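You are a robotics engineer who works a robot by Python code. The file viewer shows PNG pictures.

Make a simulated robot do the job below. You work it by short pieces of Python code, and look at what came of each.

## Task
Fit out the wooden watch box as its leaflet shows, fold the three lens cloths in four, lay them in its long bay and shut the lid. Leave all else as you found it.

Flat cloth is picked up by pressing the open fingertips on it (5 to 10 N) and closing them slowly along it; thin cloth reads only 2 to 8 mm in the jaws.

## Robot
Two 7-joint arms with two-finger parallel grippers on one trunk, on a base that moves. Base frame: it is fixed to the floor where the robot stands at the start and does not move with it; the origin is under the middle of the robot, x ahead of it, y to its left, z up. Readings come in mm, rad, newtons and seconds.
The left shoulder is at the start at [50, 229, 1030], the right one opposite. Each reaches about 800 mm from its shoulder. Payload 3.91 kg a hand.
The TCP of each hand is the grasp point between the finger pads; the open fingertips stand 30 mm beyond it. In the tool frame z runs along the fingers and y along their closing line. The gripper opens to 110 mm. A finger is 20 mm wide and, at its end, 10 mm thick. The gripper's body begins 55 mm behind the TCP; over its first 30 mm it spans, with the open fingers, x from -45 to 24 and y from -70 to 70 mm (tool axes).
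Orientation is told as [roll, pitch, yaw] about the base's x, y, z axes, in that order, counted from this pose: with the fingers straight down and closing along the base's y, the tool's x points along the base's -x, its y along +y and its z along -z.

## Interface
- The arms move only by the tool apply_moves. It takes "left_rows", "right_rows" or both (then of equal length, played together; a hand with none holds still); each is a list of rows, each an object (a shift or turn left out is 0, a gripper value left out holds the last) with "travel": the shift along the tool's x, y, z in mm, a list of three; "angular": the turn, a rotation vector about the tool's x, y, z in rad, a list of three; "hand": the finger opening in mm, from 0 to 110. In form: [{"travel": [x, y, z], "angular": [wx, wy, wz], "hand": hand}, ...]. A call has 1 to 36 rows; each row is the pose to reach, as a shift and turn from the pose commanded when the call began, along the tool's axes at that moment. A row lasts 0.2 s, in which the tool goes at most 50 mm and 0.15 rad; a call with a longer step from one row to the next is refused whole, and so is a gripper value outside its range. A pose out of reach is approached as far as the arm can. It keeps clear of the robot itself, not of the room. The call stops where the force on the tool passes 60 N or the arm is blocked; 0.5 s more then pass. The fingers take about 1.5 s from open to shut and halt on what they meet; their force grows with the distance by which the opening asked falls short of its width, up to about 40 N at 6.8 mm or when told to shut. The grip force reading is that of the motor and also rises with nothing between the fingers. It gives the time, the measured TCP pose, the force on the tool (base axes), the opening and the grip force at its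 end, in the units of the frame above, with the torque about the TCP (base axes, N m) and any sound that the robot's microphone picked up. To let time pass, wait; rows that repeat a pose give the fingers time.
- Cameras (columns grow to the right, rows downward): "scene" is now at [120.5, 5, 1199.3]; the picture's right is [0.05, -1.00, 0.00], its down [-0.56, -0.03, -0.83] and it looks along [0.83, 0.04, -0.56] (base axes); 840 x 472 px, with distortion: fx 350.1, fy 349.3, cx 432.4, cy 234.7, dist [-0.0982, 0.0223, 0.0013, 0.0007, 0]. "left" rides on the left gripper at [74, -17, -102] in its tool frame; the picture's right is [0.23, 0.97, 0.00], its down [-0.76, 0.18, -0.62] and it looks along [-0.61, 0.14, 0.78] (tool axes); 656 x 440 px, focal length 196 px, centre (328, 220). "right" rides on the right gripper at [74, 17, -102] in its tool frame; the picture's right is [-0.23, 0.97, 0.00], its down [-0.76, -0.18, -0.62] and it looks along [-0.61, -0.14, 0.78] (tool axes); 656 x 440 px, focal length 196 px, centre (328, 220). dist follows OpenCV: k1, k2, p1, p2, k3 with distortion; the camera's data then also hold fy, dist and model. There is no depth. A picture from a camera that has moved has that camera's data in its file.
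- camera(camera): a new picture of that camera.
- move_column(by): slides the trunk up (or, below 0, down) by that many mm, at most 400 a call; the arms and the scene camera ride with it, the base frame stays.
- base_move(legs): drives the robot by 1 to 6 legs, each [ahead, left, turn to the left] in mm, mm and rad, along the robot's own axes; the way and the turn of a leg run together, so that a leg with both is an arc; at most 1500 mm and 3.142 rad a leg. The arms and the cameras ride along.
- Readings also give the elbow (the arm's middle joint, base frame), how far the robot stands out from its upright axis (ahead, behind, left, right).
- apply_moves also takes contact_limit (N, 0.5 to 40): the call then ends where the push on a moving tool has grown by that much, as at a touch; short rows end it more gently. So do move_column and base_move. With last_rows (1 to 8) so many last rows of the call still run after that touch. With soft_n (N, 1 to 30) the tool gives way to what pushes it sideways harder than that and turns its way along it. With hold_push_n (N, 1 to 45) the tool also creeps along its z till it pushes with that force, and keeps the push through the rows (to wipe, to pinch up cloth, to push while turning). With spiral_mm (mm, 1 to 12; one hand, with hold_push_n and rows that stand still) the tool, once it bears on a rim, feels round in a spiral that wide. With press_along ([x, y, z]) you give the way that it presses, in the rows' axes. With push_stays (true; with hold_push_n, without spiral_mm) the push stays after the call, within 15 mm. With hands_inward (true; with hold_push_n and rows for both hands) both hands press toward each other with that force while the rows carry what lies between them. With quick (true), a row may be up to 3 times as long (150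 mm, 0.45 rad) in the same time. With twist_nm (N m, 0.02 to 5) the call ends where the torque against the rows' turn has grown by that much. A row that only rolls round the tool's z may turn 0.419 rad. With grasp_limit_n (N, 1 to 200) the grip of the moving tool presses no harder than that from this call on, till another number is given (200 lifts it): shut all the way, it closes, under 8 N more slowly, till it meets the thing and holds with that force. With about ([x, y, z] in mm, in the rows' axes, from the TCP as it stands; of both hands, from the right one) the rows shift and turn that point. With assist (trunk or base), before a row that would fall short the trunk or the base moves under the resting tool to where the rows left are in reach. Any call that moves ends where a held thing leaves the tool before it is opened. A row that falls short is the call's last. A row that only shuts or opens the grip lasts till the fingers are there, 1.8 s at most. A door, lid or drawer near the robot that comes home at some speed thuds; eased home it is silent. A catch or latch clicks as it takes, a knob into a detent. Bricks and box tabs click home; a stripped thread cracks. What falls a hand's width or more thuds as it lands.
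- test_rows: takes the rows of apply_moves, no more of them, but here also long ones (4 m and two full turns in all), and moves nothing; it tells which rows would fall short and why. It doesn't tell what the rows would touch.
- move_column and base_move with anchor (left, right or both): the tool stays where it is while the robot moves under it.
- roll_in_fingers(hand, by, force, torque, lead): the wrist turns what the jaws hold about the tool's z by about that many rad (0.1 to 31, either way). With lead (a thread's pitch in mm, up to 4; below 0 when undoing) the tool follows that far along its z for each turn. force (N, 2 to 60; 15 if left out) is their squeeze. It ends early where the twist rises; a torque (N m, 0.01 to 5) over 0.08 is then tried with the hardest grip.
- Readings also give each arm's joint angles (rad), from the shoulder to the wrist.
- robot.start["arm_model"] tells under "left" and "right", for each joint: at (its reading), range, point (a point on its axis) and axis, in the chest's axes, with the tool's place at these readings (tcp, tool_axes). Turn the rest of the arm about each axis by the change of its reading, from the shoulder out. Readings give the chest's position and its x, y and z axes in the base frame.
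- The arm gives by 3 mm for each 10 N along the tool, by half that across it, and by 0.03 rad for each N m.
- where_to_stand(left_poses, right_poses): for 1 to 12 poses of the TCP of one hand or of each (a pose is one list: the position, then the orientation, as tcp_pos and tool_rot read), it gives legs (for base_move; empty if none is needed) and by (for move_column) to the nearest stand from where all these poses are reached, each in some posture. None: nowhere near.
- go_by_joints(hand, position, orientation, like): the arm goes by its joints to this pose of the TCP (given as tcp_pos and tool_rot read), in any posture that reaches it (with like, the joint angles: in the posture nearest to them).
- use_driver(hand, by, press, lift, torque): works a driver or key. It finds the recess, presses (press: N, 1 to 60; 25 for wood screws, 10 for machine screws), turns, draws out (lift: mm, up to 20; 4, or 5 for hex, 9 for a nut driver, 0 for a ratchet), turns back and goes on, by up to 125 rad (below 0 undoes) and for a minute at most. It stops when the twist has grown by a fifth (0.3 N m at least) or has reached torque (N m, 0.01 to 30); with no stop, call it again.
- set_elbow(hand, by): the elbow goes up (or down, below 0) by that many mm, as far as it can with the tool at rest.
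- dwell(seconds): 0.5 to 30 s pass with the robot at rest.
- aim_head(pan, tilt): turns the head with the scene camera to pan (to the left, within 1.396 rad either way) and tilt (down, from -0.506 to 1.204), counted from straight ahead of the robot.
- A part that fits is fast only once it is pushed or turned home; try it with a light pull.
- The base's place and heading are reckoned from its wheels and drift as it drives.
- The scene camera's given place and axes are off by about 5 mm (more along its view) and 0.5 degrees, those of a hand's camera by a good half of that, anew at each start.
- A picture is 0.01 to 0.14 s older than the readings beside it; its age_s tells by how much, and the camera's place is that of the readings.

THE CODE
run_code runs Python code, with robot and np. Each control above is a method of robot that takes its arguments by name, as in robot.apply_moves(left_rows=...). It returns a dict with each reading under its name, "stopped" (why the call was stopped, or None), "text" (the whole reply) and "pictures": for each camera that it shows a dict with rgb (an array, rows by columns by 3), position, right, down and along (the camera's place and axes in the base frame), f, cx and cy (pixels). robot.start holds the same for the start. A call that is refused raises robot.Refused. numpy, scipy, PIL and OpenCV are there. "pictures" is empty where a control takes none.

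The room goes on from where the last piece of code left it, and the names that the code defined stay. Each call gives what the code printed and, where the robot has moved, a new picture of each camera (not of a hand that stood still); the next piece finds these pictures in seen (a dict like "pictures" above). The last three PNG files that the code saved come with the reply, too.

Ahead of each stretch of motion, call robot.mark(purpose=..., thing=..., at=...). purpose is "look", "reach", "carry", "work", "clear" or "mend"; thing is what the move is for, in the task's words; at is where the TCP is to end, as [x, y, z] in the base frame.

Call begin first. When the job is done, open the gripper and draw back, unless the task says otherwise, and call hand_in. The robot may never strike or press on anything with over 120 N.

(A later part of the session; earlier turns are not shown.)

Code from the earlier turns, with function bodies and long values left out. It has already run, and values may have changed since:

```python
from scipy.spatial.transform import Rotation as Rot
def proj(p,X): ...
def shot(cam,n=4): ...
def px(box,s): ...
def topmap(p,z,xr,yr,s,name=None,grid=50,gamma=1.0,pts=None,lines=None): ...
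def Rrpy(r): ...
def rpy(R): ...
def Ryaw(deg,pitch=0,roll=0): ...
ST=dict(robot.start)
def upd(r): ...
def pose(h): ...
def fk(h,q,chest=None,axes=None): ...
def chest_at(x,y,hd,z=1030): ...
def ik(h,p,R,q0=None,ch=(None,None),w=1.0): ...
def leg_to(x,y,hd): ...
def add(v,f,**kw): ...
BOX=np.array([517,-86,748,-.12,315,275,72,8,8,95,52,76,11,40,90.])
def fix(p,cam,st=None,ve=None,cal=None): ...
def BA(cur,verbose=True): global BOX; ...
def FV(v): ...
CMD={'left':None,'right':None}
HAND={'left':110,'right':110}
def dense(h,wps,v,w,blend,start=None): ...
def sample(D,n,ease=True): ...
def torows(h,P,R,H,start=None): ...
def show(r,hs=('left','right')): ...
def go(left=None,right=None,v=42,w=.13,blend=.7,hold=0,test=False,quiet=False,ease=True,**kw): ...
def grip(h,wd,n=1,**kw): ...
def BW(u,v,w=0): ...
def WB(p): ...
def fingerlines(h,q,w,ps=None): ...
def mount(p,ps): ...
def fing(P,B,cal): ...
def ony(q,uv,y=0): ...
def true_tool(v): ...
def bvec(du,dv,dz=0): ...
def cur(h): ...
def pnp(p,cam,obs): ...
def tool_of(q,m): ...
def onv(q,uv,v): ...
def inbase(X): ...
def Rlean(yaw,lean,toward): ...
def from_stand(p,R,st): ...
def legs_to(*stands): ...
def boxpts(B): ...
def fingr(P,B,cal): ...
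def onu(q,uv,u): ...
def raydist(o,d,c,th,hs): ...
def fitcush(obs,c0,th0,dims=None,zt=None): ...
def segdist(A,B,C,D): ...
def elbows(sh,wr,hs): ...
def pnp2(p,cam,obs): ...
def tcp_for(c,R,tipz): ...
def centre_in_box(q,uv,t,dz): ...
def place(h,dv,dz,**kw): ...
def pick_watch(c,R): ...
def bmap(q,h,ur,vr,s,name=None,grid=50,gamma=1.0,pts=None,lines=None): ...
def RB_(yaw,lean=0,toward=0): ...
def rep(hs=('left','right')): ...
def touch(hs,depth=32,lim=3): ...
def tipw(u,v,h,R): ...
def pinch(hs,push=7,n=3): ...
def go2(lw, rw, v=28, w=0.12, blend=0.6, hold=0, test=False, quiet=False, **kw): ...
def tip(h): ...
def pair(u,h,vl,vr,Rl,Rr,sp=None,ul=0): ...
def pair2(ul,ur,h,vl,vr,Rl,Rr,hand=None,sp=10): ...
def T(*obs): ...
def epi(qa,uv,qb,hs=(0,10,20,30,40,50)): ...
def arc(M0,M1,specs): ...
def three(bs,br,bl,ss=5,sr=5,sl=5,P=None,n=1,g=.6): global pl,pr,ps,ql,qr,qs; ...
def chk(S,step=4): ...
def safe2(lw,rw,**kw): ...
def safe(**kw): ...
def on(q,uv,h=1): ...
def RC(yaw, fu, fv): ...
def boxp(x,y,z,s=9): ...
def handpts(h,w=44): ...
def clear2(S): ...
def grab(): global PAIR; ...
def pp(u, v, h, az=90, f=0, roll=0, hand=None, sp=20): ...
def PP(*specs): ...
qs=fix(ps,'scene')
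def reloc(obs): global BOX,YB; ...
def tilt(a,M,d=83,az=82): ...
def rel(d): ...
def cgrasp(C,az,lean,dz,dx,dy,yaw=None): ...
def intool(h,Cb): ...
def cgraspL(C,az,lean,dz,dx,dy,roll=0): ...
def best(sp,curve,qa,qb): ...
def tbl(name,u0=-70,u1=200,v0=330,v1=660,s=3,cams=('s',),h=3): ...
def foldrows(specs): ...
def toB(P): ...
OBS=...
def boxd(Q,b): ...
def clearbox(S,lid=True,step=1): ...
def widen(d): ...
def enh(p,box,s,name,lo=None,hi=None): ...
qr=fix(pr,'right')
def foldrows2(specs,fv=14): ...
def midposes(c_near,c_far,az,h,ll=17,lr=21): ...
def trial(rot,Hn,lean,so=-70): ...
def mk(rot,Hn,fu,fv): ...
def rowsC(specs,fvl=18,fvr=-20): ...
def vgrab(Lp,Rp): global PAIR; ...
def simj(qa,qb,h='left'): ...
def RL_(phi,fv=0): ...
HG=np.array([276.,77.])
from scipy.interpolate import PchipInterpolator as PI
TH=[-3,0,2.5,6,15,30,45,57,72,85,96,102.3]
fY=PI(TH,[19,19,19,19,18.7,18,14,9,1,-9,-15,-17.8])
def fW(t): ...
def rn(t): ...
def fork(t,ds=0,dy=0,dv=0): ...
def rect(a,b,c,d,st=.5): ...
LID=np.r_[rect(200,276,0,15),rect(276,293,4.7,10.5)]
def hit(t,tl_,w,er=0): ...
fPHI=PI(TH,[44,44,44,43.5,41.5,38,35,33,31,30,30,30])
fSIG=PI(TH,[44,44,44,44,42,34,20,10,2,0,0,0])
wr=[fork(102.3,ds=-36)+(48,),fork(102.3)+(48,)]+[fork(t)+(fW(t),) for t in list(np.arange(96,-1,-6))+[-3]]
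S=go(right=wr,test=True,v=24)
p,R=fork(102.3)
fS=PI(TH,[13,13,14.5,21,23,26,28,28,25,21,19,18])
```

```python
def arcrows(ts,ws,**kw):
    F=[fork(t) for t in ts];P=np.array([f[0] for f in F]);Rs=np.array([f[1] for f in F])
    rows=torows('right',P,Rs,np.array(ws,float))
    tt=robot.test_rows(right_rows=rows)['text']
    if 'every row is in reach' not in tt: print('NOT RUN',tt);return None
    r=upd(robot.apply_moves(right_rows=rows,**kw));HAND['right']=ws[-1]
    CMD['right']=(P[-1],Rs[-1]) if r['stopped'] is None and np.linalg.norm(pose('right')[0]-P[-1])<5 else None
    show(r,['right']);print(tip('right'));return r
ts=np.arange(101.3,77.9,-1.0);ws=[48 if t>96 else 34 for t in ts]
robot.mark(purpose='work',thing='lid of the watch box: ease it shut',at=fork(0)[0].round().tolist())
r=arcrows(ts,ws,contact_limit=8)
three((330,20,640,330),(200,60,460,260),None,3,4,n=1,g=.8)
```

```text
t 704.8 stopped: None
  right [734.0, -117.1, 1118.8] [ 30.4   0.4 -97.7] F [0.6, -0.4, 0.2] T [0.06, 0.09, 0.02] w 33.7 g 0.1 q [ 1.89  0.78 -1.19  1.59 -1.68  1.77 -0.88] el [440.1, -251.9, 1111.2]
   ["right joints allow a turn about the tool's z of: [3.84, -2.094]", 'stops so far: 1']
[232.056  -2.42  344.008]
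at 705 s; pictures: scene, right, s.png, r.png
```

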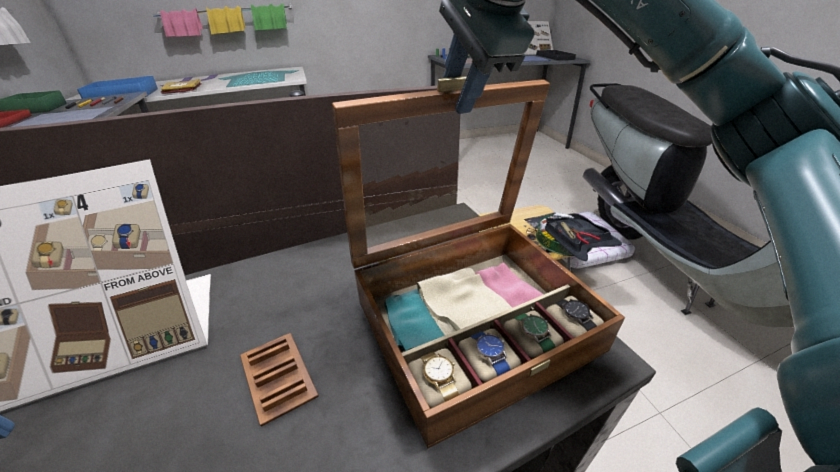

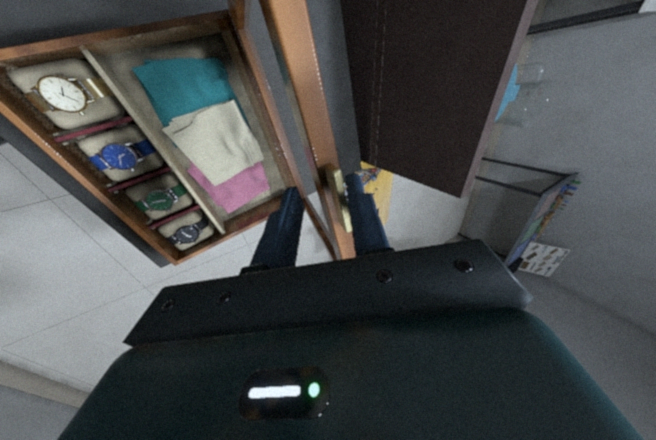

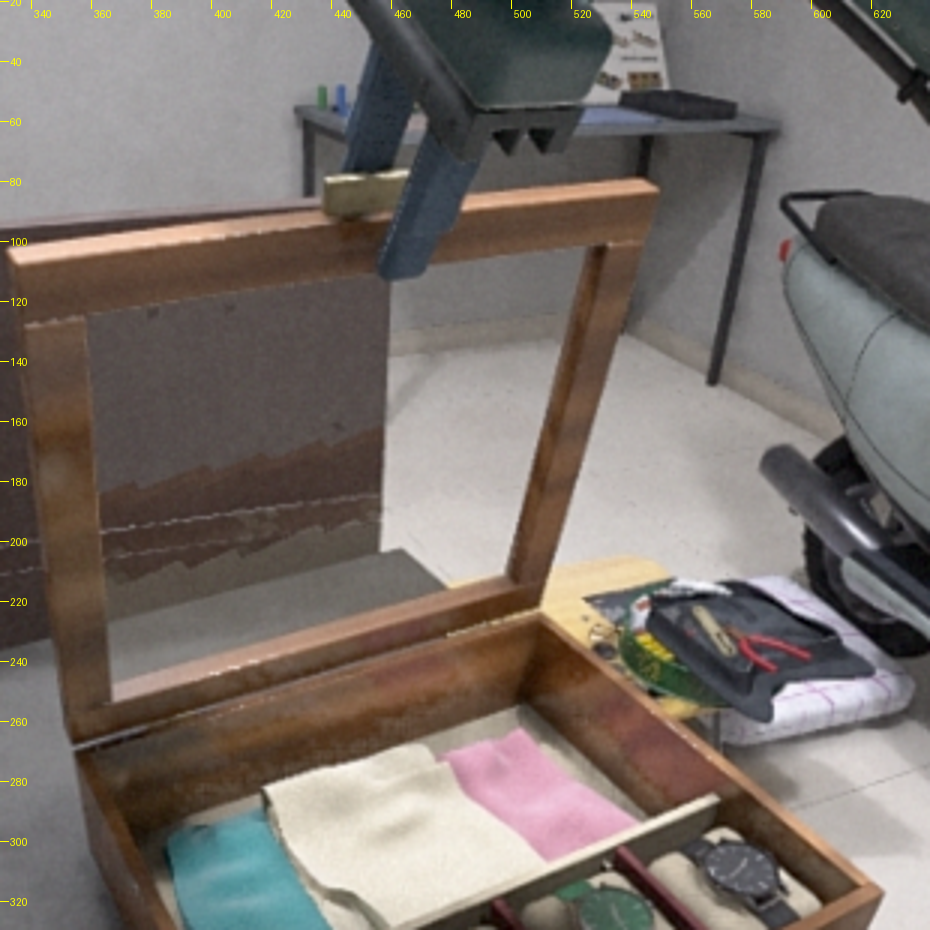

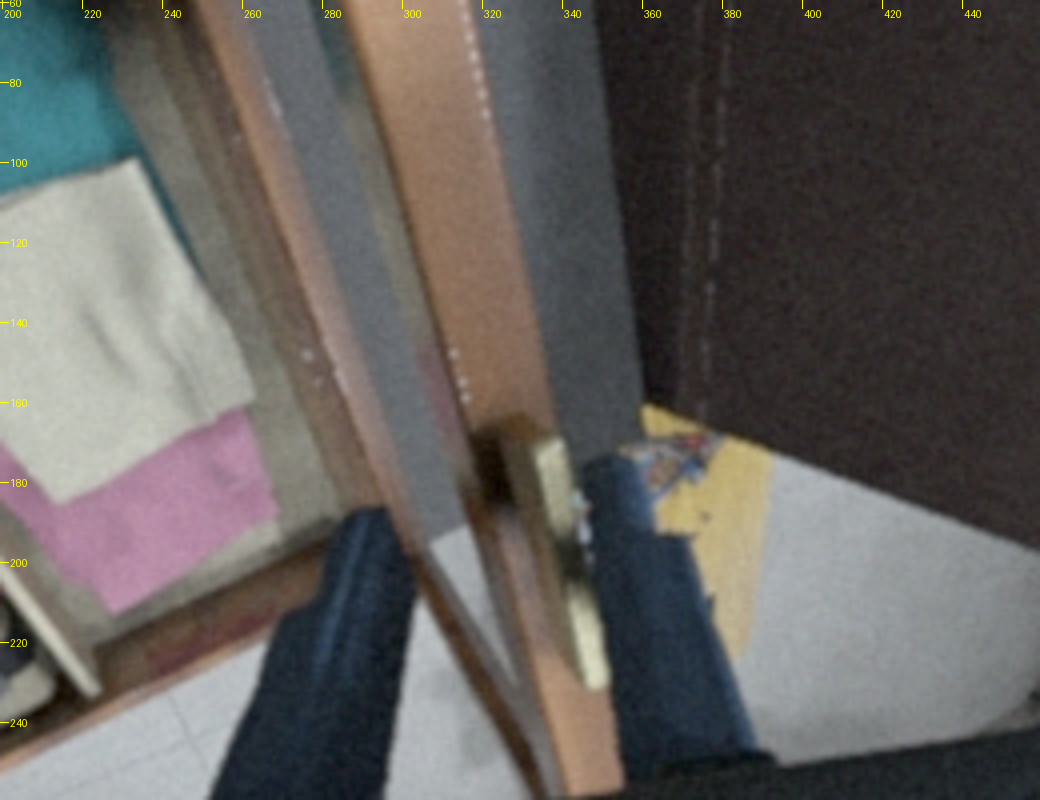

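```python
n=26;x=np.arange(1,n+1)/n;sm=np.cumsum(np.minimum(1,np.minimum(x*n/3,(1-x)*n/3+.3)));sm/=sm[-1]
ts=78.3-(78.3-13)*sm;ws=[34 if t>45 else 42 for t in ts];print(ts.round(1))
r=arcrows(ts,ws)
three((400,200,700,460),(200,60,460,280),None,3.4,4,n=1,g=.8)
```

```text
[77.4 75.6 72.8 70.1 67.4 64.6 61.9 59.2 56.4 53.7 51.  48.2 45.5 42.8 40.  37.3 34.6 31.9 29.1 26.4 23.7 20.9 18.2 15.6 13.8 13. ]
t 710.4 stopped: None
  right [520.7, -91.3, 915.2] [ 50.9  30.6 -66.3] F [-2.0, 0.1, -1.5] T [0.11, -0.09, 0.03] w 42.0 g 1.2 q [ 1.42  1.93 -1.51  2.44 -0.88  0.68 -1.82] el [117.8, -272.0, 1046.0]
   ["right joints allow a turn about the tool's z of: [6.283, -1.222]", 'stops so far: 1']
[ 16.74   12.96  149.982]
at 710 s; pictures: scene, right, s.png, r.png
```

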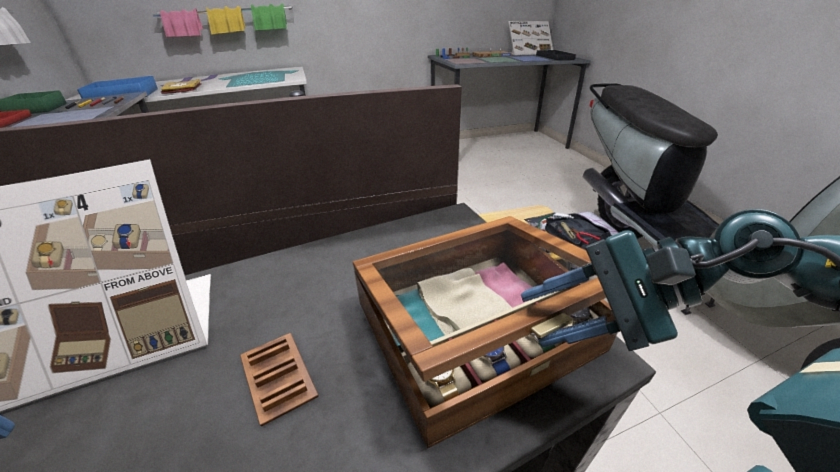

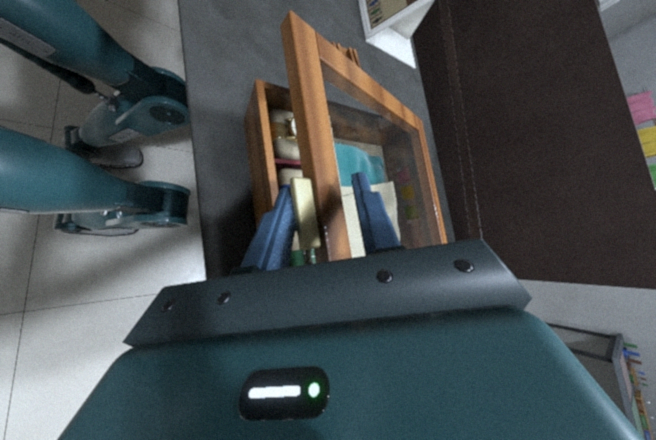

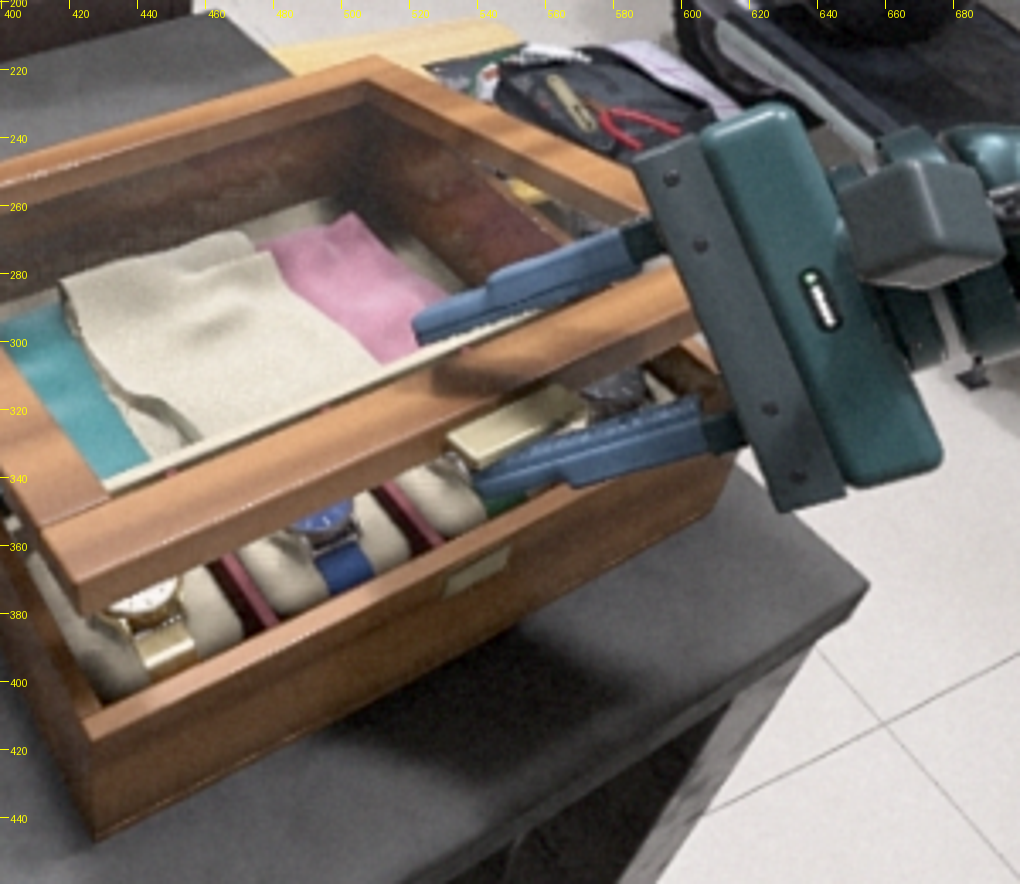

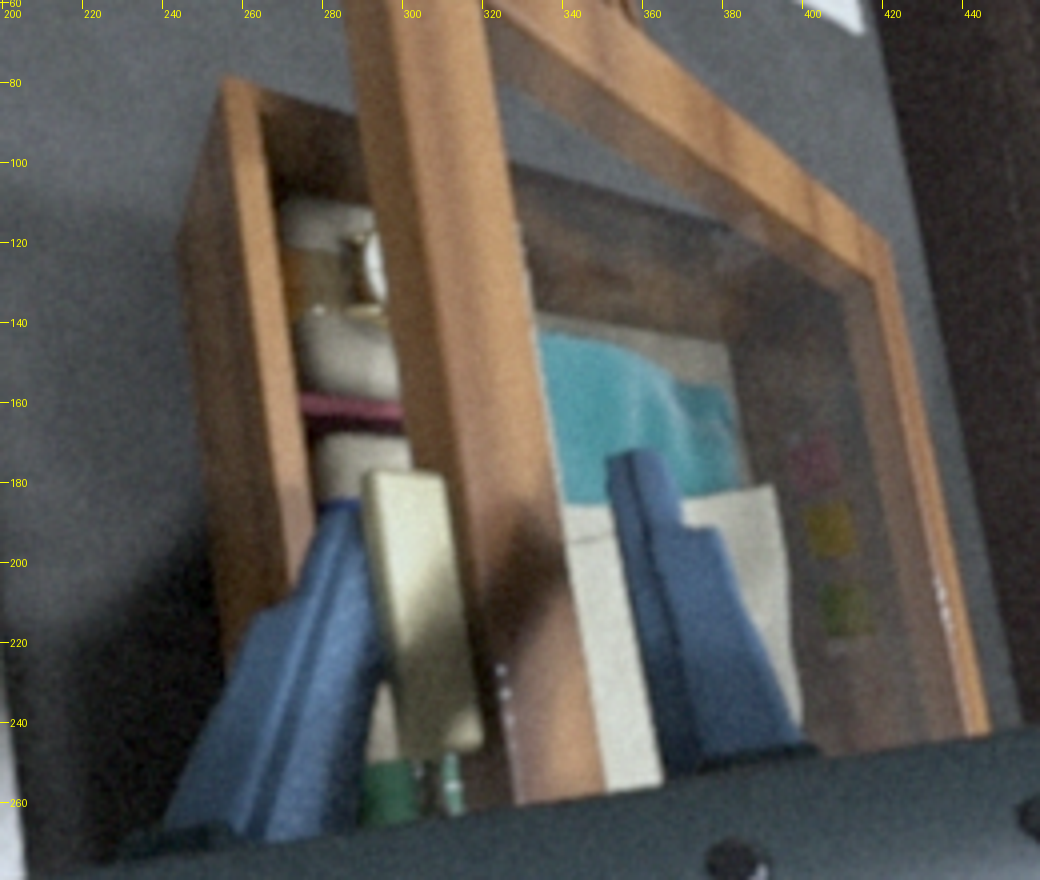

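```python
X,e_=T((qs,(539,336.5)),(qr,(292.5,178)));print(X,e_,intool('right',X))
X2,e_=T((qs,(531,327.5)),(qr,(310,179)));print(X2,e_,intool('right',X2))
p,R=pose('right')
for nm,t in(('low+x',[10,-21,30]),('low-x',[-10,-21,30]),('low-x outer',[-10,-31,30]),('up-x',[-10,21,30])): print(nm,WB(p+R@np.array(t)).round(1))
r_,n2=rn(13);print(HG+293*r_+4.7*n2,WB(fork(13)[0]+30*fork(13)[1][:,2]))
for t in(9,6,4,2.5,0,-1.5):
    p,R=fork(t);print(t,[WB(p+R@np.array(x)).round(1) for x in([-10,-21,30],[-10,-31,30],[-10,21,30])])
```

```text
[ -5.6  25.1 144.5] [1.2 1.2] [ 16.2 -20.3   0.3]
[  8.4  24.8 144.6] [1.1 1.1] [ 9.7 -9.8  6.9]
low+x [ -3.4  20.3 141. ]
low-x [  5.7   5.7 130.9]
low-x outer [ -1.8   5.7 124.2]
up-x [ 36.9   5.6 158.9]
[ -8.433 147.49 ] [ 17.255  13.231 150.57 ]
9 [array([  1.7,   5.8, 112.3]), array([ -5.6,   5.8, 105.5]), array([ 32.5,   5.8, 140.9])]
6 [array([-1.1,  5. , 98.1]), array([-8.4,  5. , 91.2]), array([ 29.3,   5. , 127. ])]
4 [array([-4.7,  1.5, 90.6]), array([-11.9,   1.5,  83.7]), array([ 25.6,   1.5, 119.7])]
2.5 [array([-7.3, -1.2, 85.1]), array([-14.5,  -1.2,  78.1]), array([ 22.9,  -1.2, 114.2])]
0 [array([-8.9, -2.7, 73.4]), array([-16.1,  -2.7,  66.4]), array([ 21.3,  -2.7, 102.5])]
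-1.5 [array([-9. , -2.7, 65.7]), array([-16.2,  -2.7,  58.7]), array([21.2, -2.7, 94.9])]
at 710 s; pictures: none, as the robot has not moved
```

```python
fS=PI(TH,[15.5,15.5,17,21.5,23,26,28,28,25,21,19,18])
ts=np.r_[np.arange(12,3.9,-1),3.2,2.5,1.9,1.4,1.0,.6,.3,0,-.3];ws=[42]*len(ts)
r=arcrows(ts,ws,contact_limit=6)
three((400,200,700,460),(200,60,460,280),None,3.4,4,n=2,g=.8)
```

```text
t 714.5 stopped: None
  right [505.8, -95.7, 853.7] [ 53.2  29.8 -64.4] F [0.1, 0.0, 0.0] T [-0.01, 0.02, 0.02] w 41.8 g 0.0 q [ 1.39  1.95 -1.78  2.41 -0.82  0.55 -2.17] el [113.0, -269.0, 1045.0]
   ["right joints allow a turn about the tool's z of: [6.283, -1.047]", 'stops so far: 1']
[ 2.957  6.789 89.191]
at 715 s; pictures: scene, right, s.png, r.png
```

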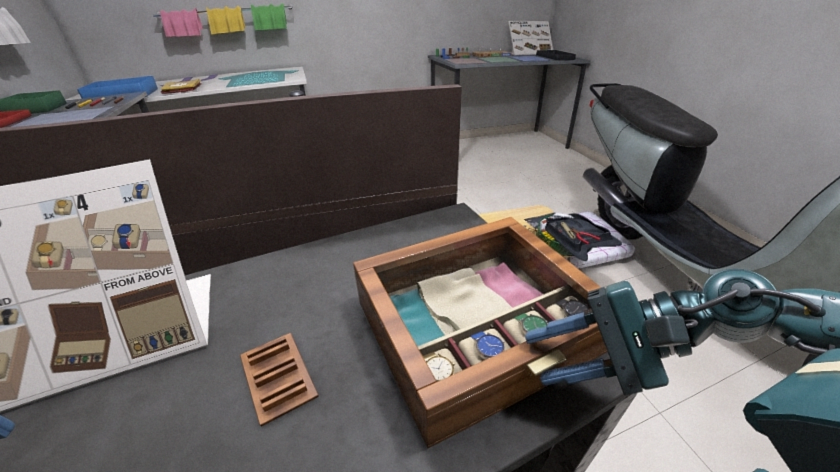

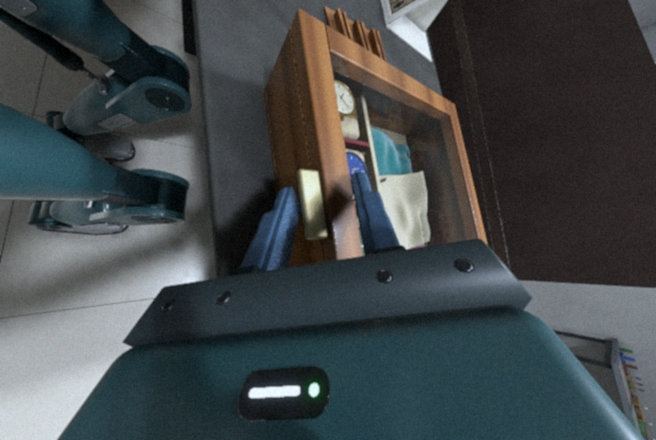

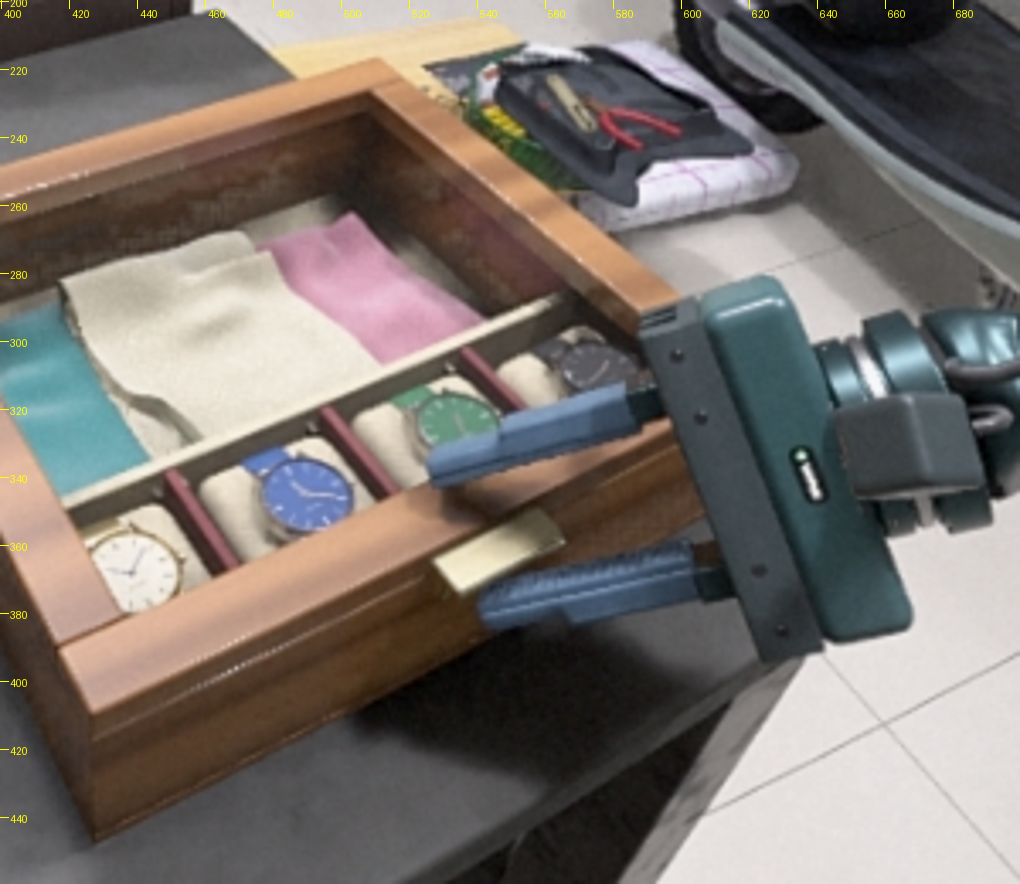

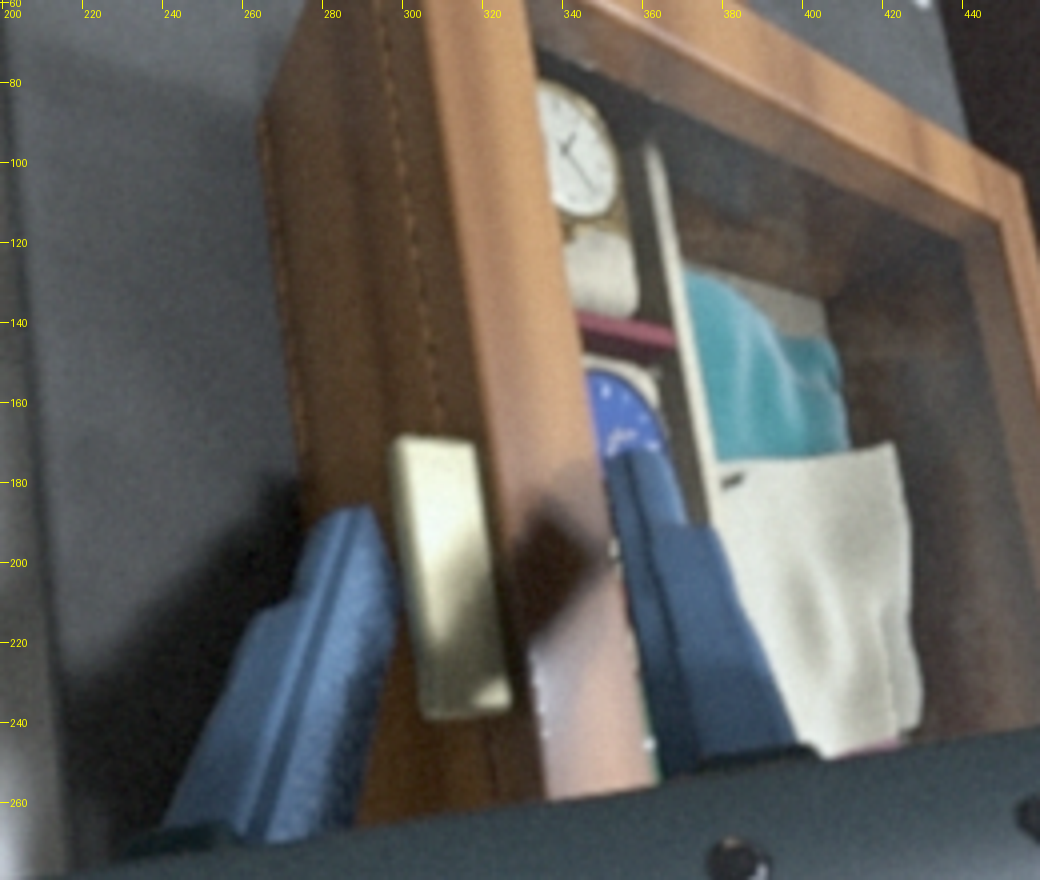

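```python
three((405,375,505,450),(260,0,350,110),None,10,8,4,n=6,g=.7)
print(T((qs,(426.5,409)),(qr,(300,10))))
print([proj(qr,BW(0,158,h)).round(1) for h in(0,76,91)],[proj(qs,BW(0,158,h)).round(1) for h in(0,76,91)])
```

```text
(array([  3.2, 158.7,  93.1]), array([2.8, 2.8]))
[array([[260. ,  91.3]]), array([[284.8,  28.9]]), array([[291.9,  10.9]])] [array([[428.6, 446.6]]), array([[427.9, 416.4]]), array([[427.7, 409.5]])]
at 715 s; pictures: s.png, r.png
```

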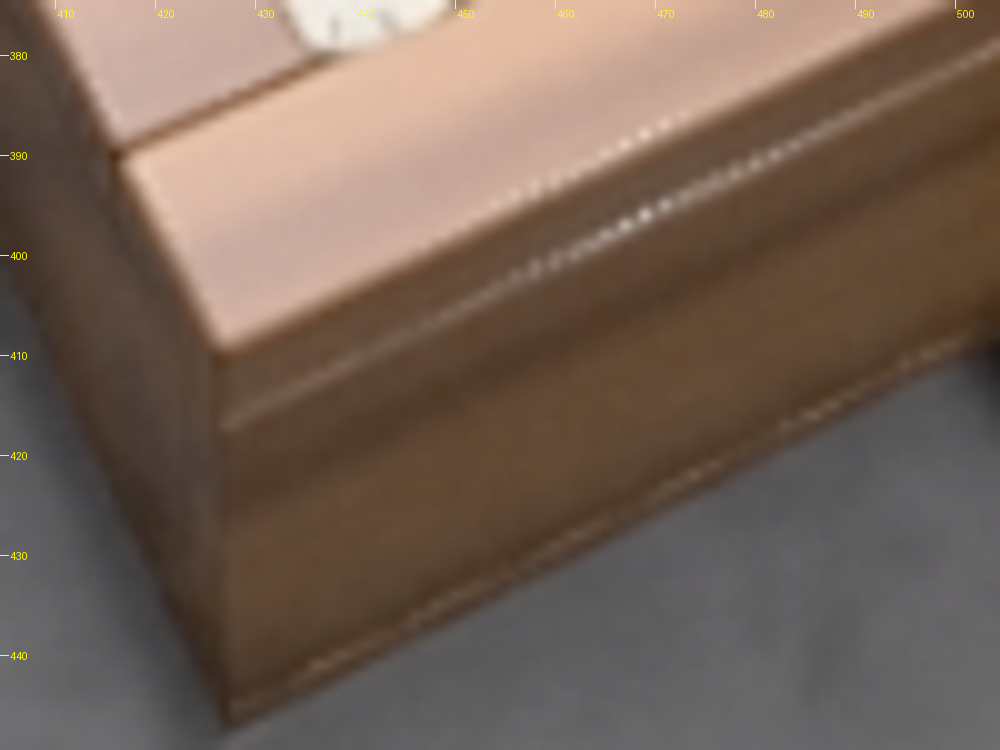

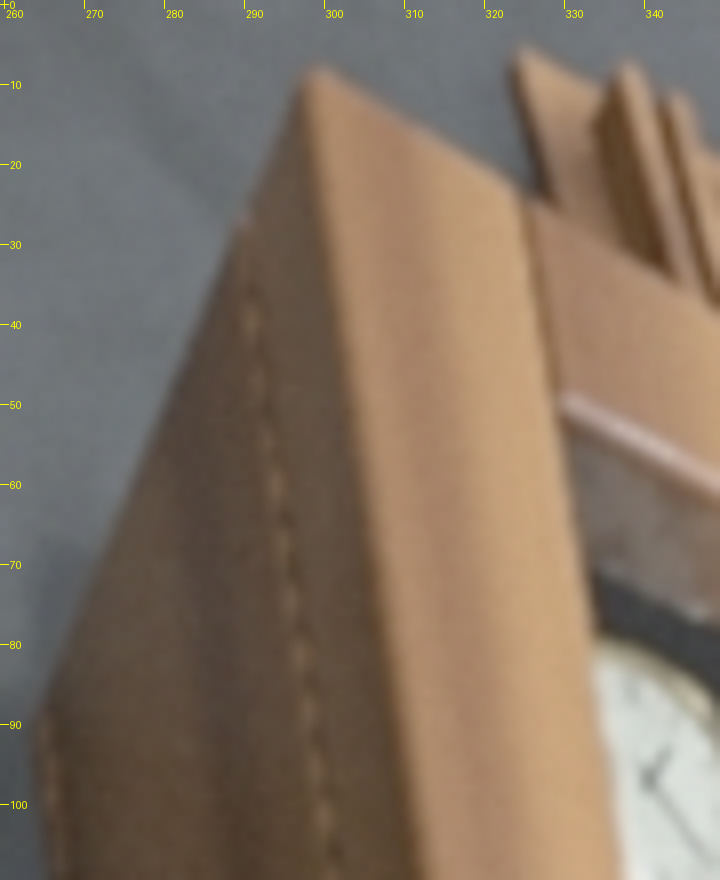

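```python
p,R=cur('right')
p1=p-45*R[:,2];p2=p1+bvec(-22,-75,85)
wr=[(p1,R,42,14),(p2,R,80,26)]
robot.mark(purpose='clear',thing='watch box, lid shut',at=p2.round().tolist())
r=safe(right=wr,blend=.4)
print(tip('left'),tip('right'))
three((330,190,660,460),(150,0,560,260),None,3.2,2.5,n=3,g=.8)
```

```text
t 716.7 stopped: None
  right [446.3, -194.7, 962.6] [ 53.6  29.9 -64.2] F [0.2, 0.3, 0.2] T [-0.04, 0.03, -0.01] w 79.4 g 0.1 q [ 1.53  2.21 -1.44  2.18 -0.55  1.17 -2.18] el [48.0, -217.0, 1040.1]
   ["right joints allow a turn about the tool's z of: [6.283, -1.047]", 'stops so far: 1']
[ 29.815 499.609 189.65 ] [-41.815 -99.577 198.255]
at 717 s; pictures: scene, right, s.png, r.png
```

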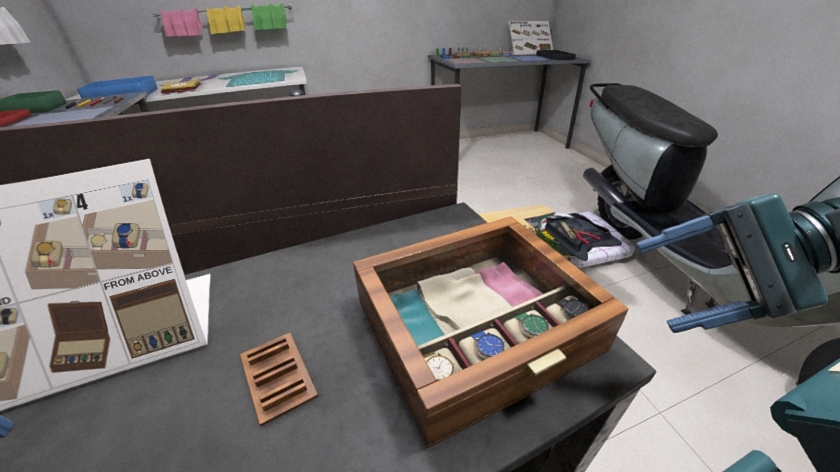

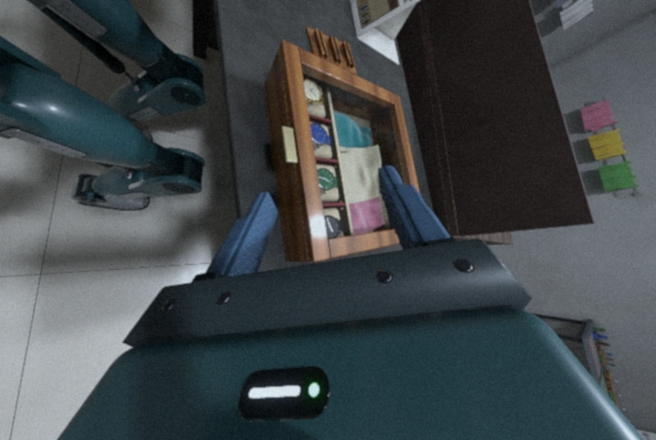

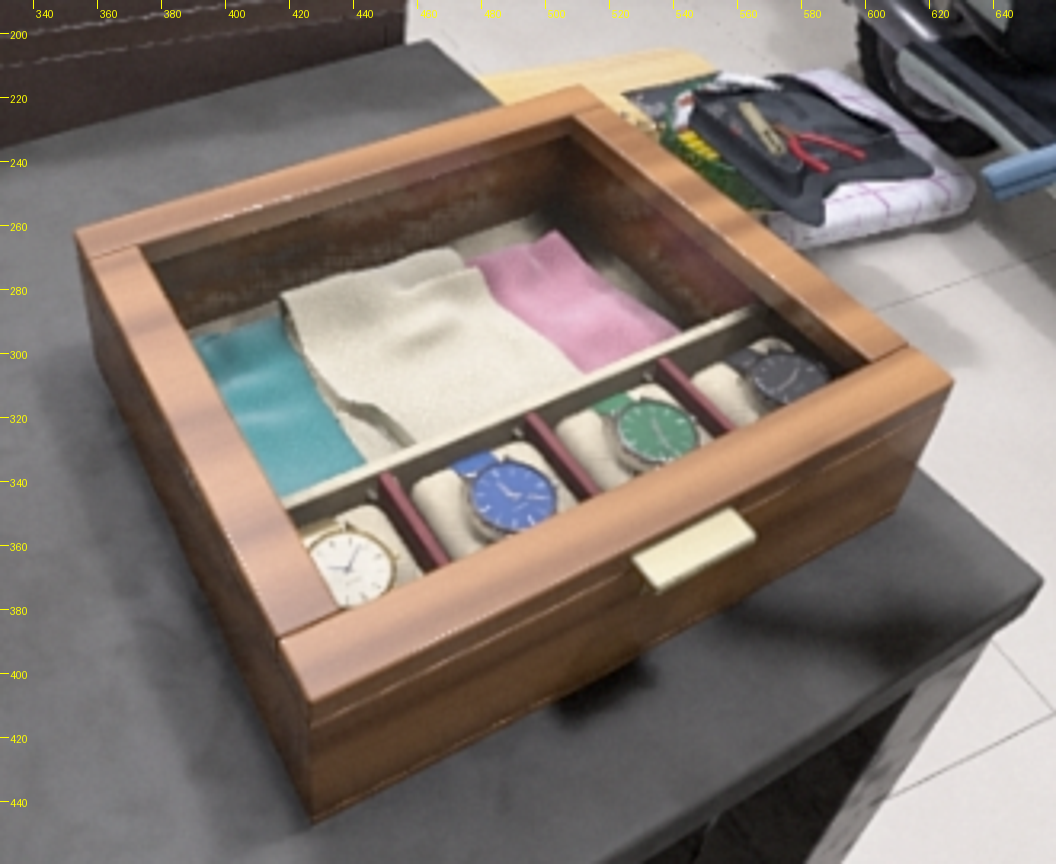

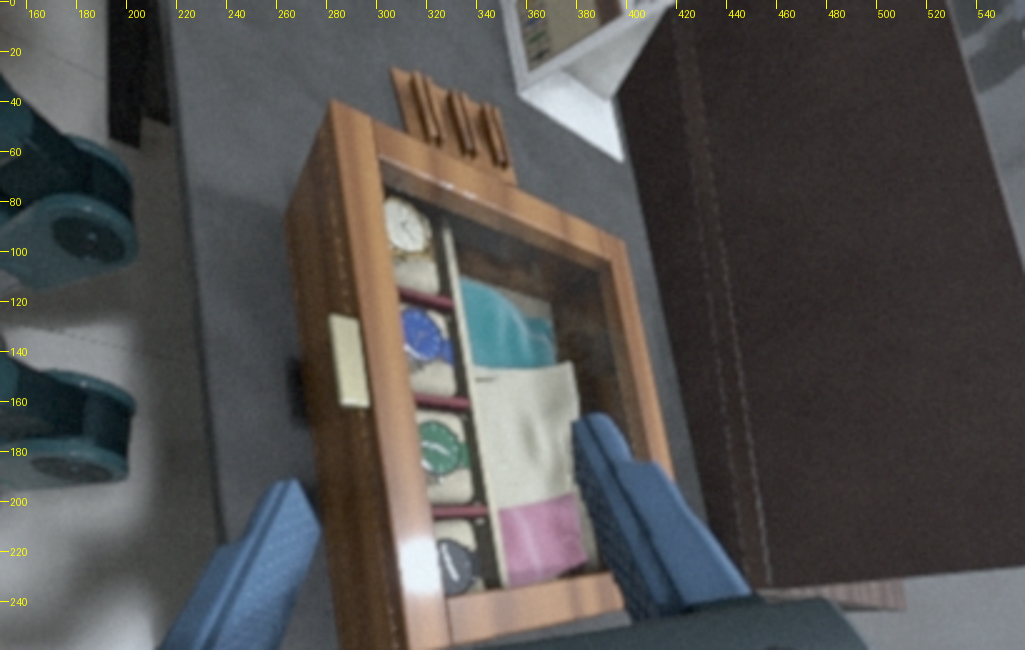

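Request:
hand_in()

```text
Handed in.
```

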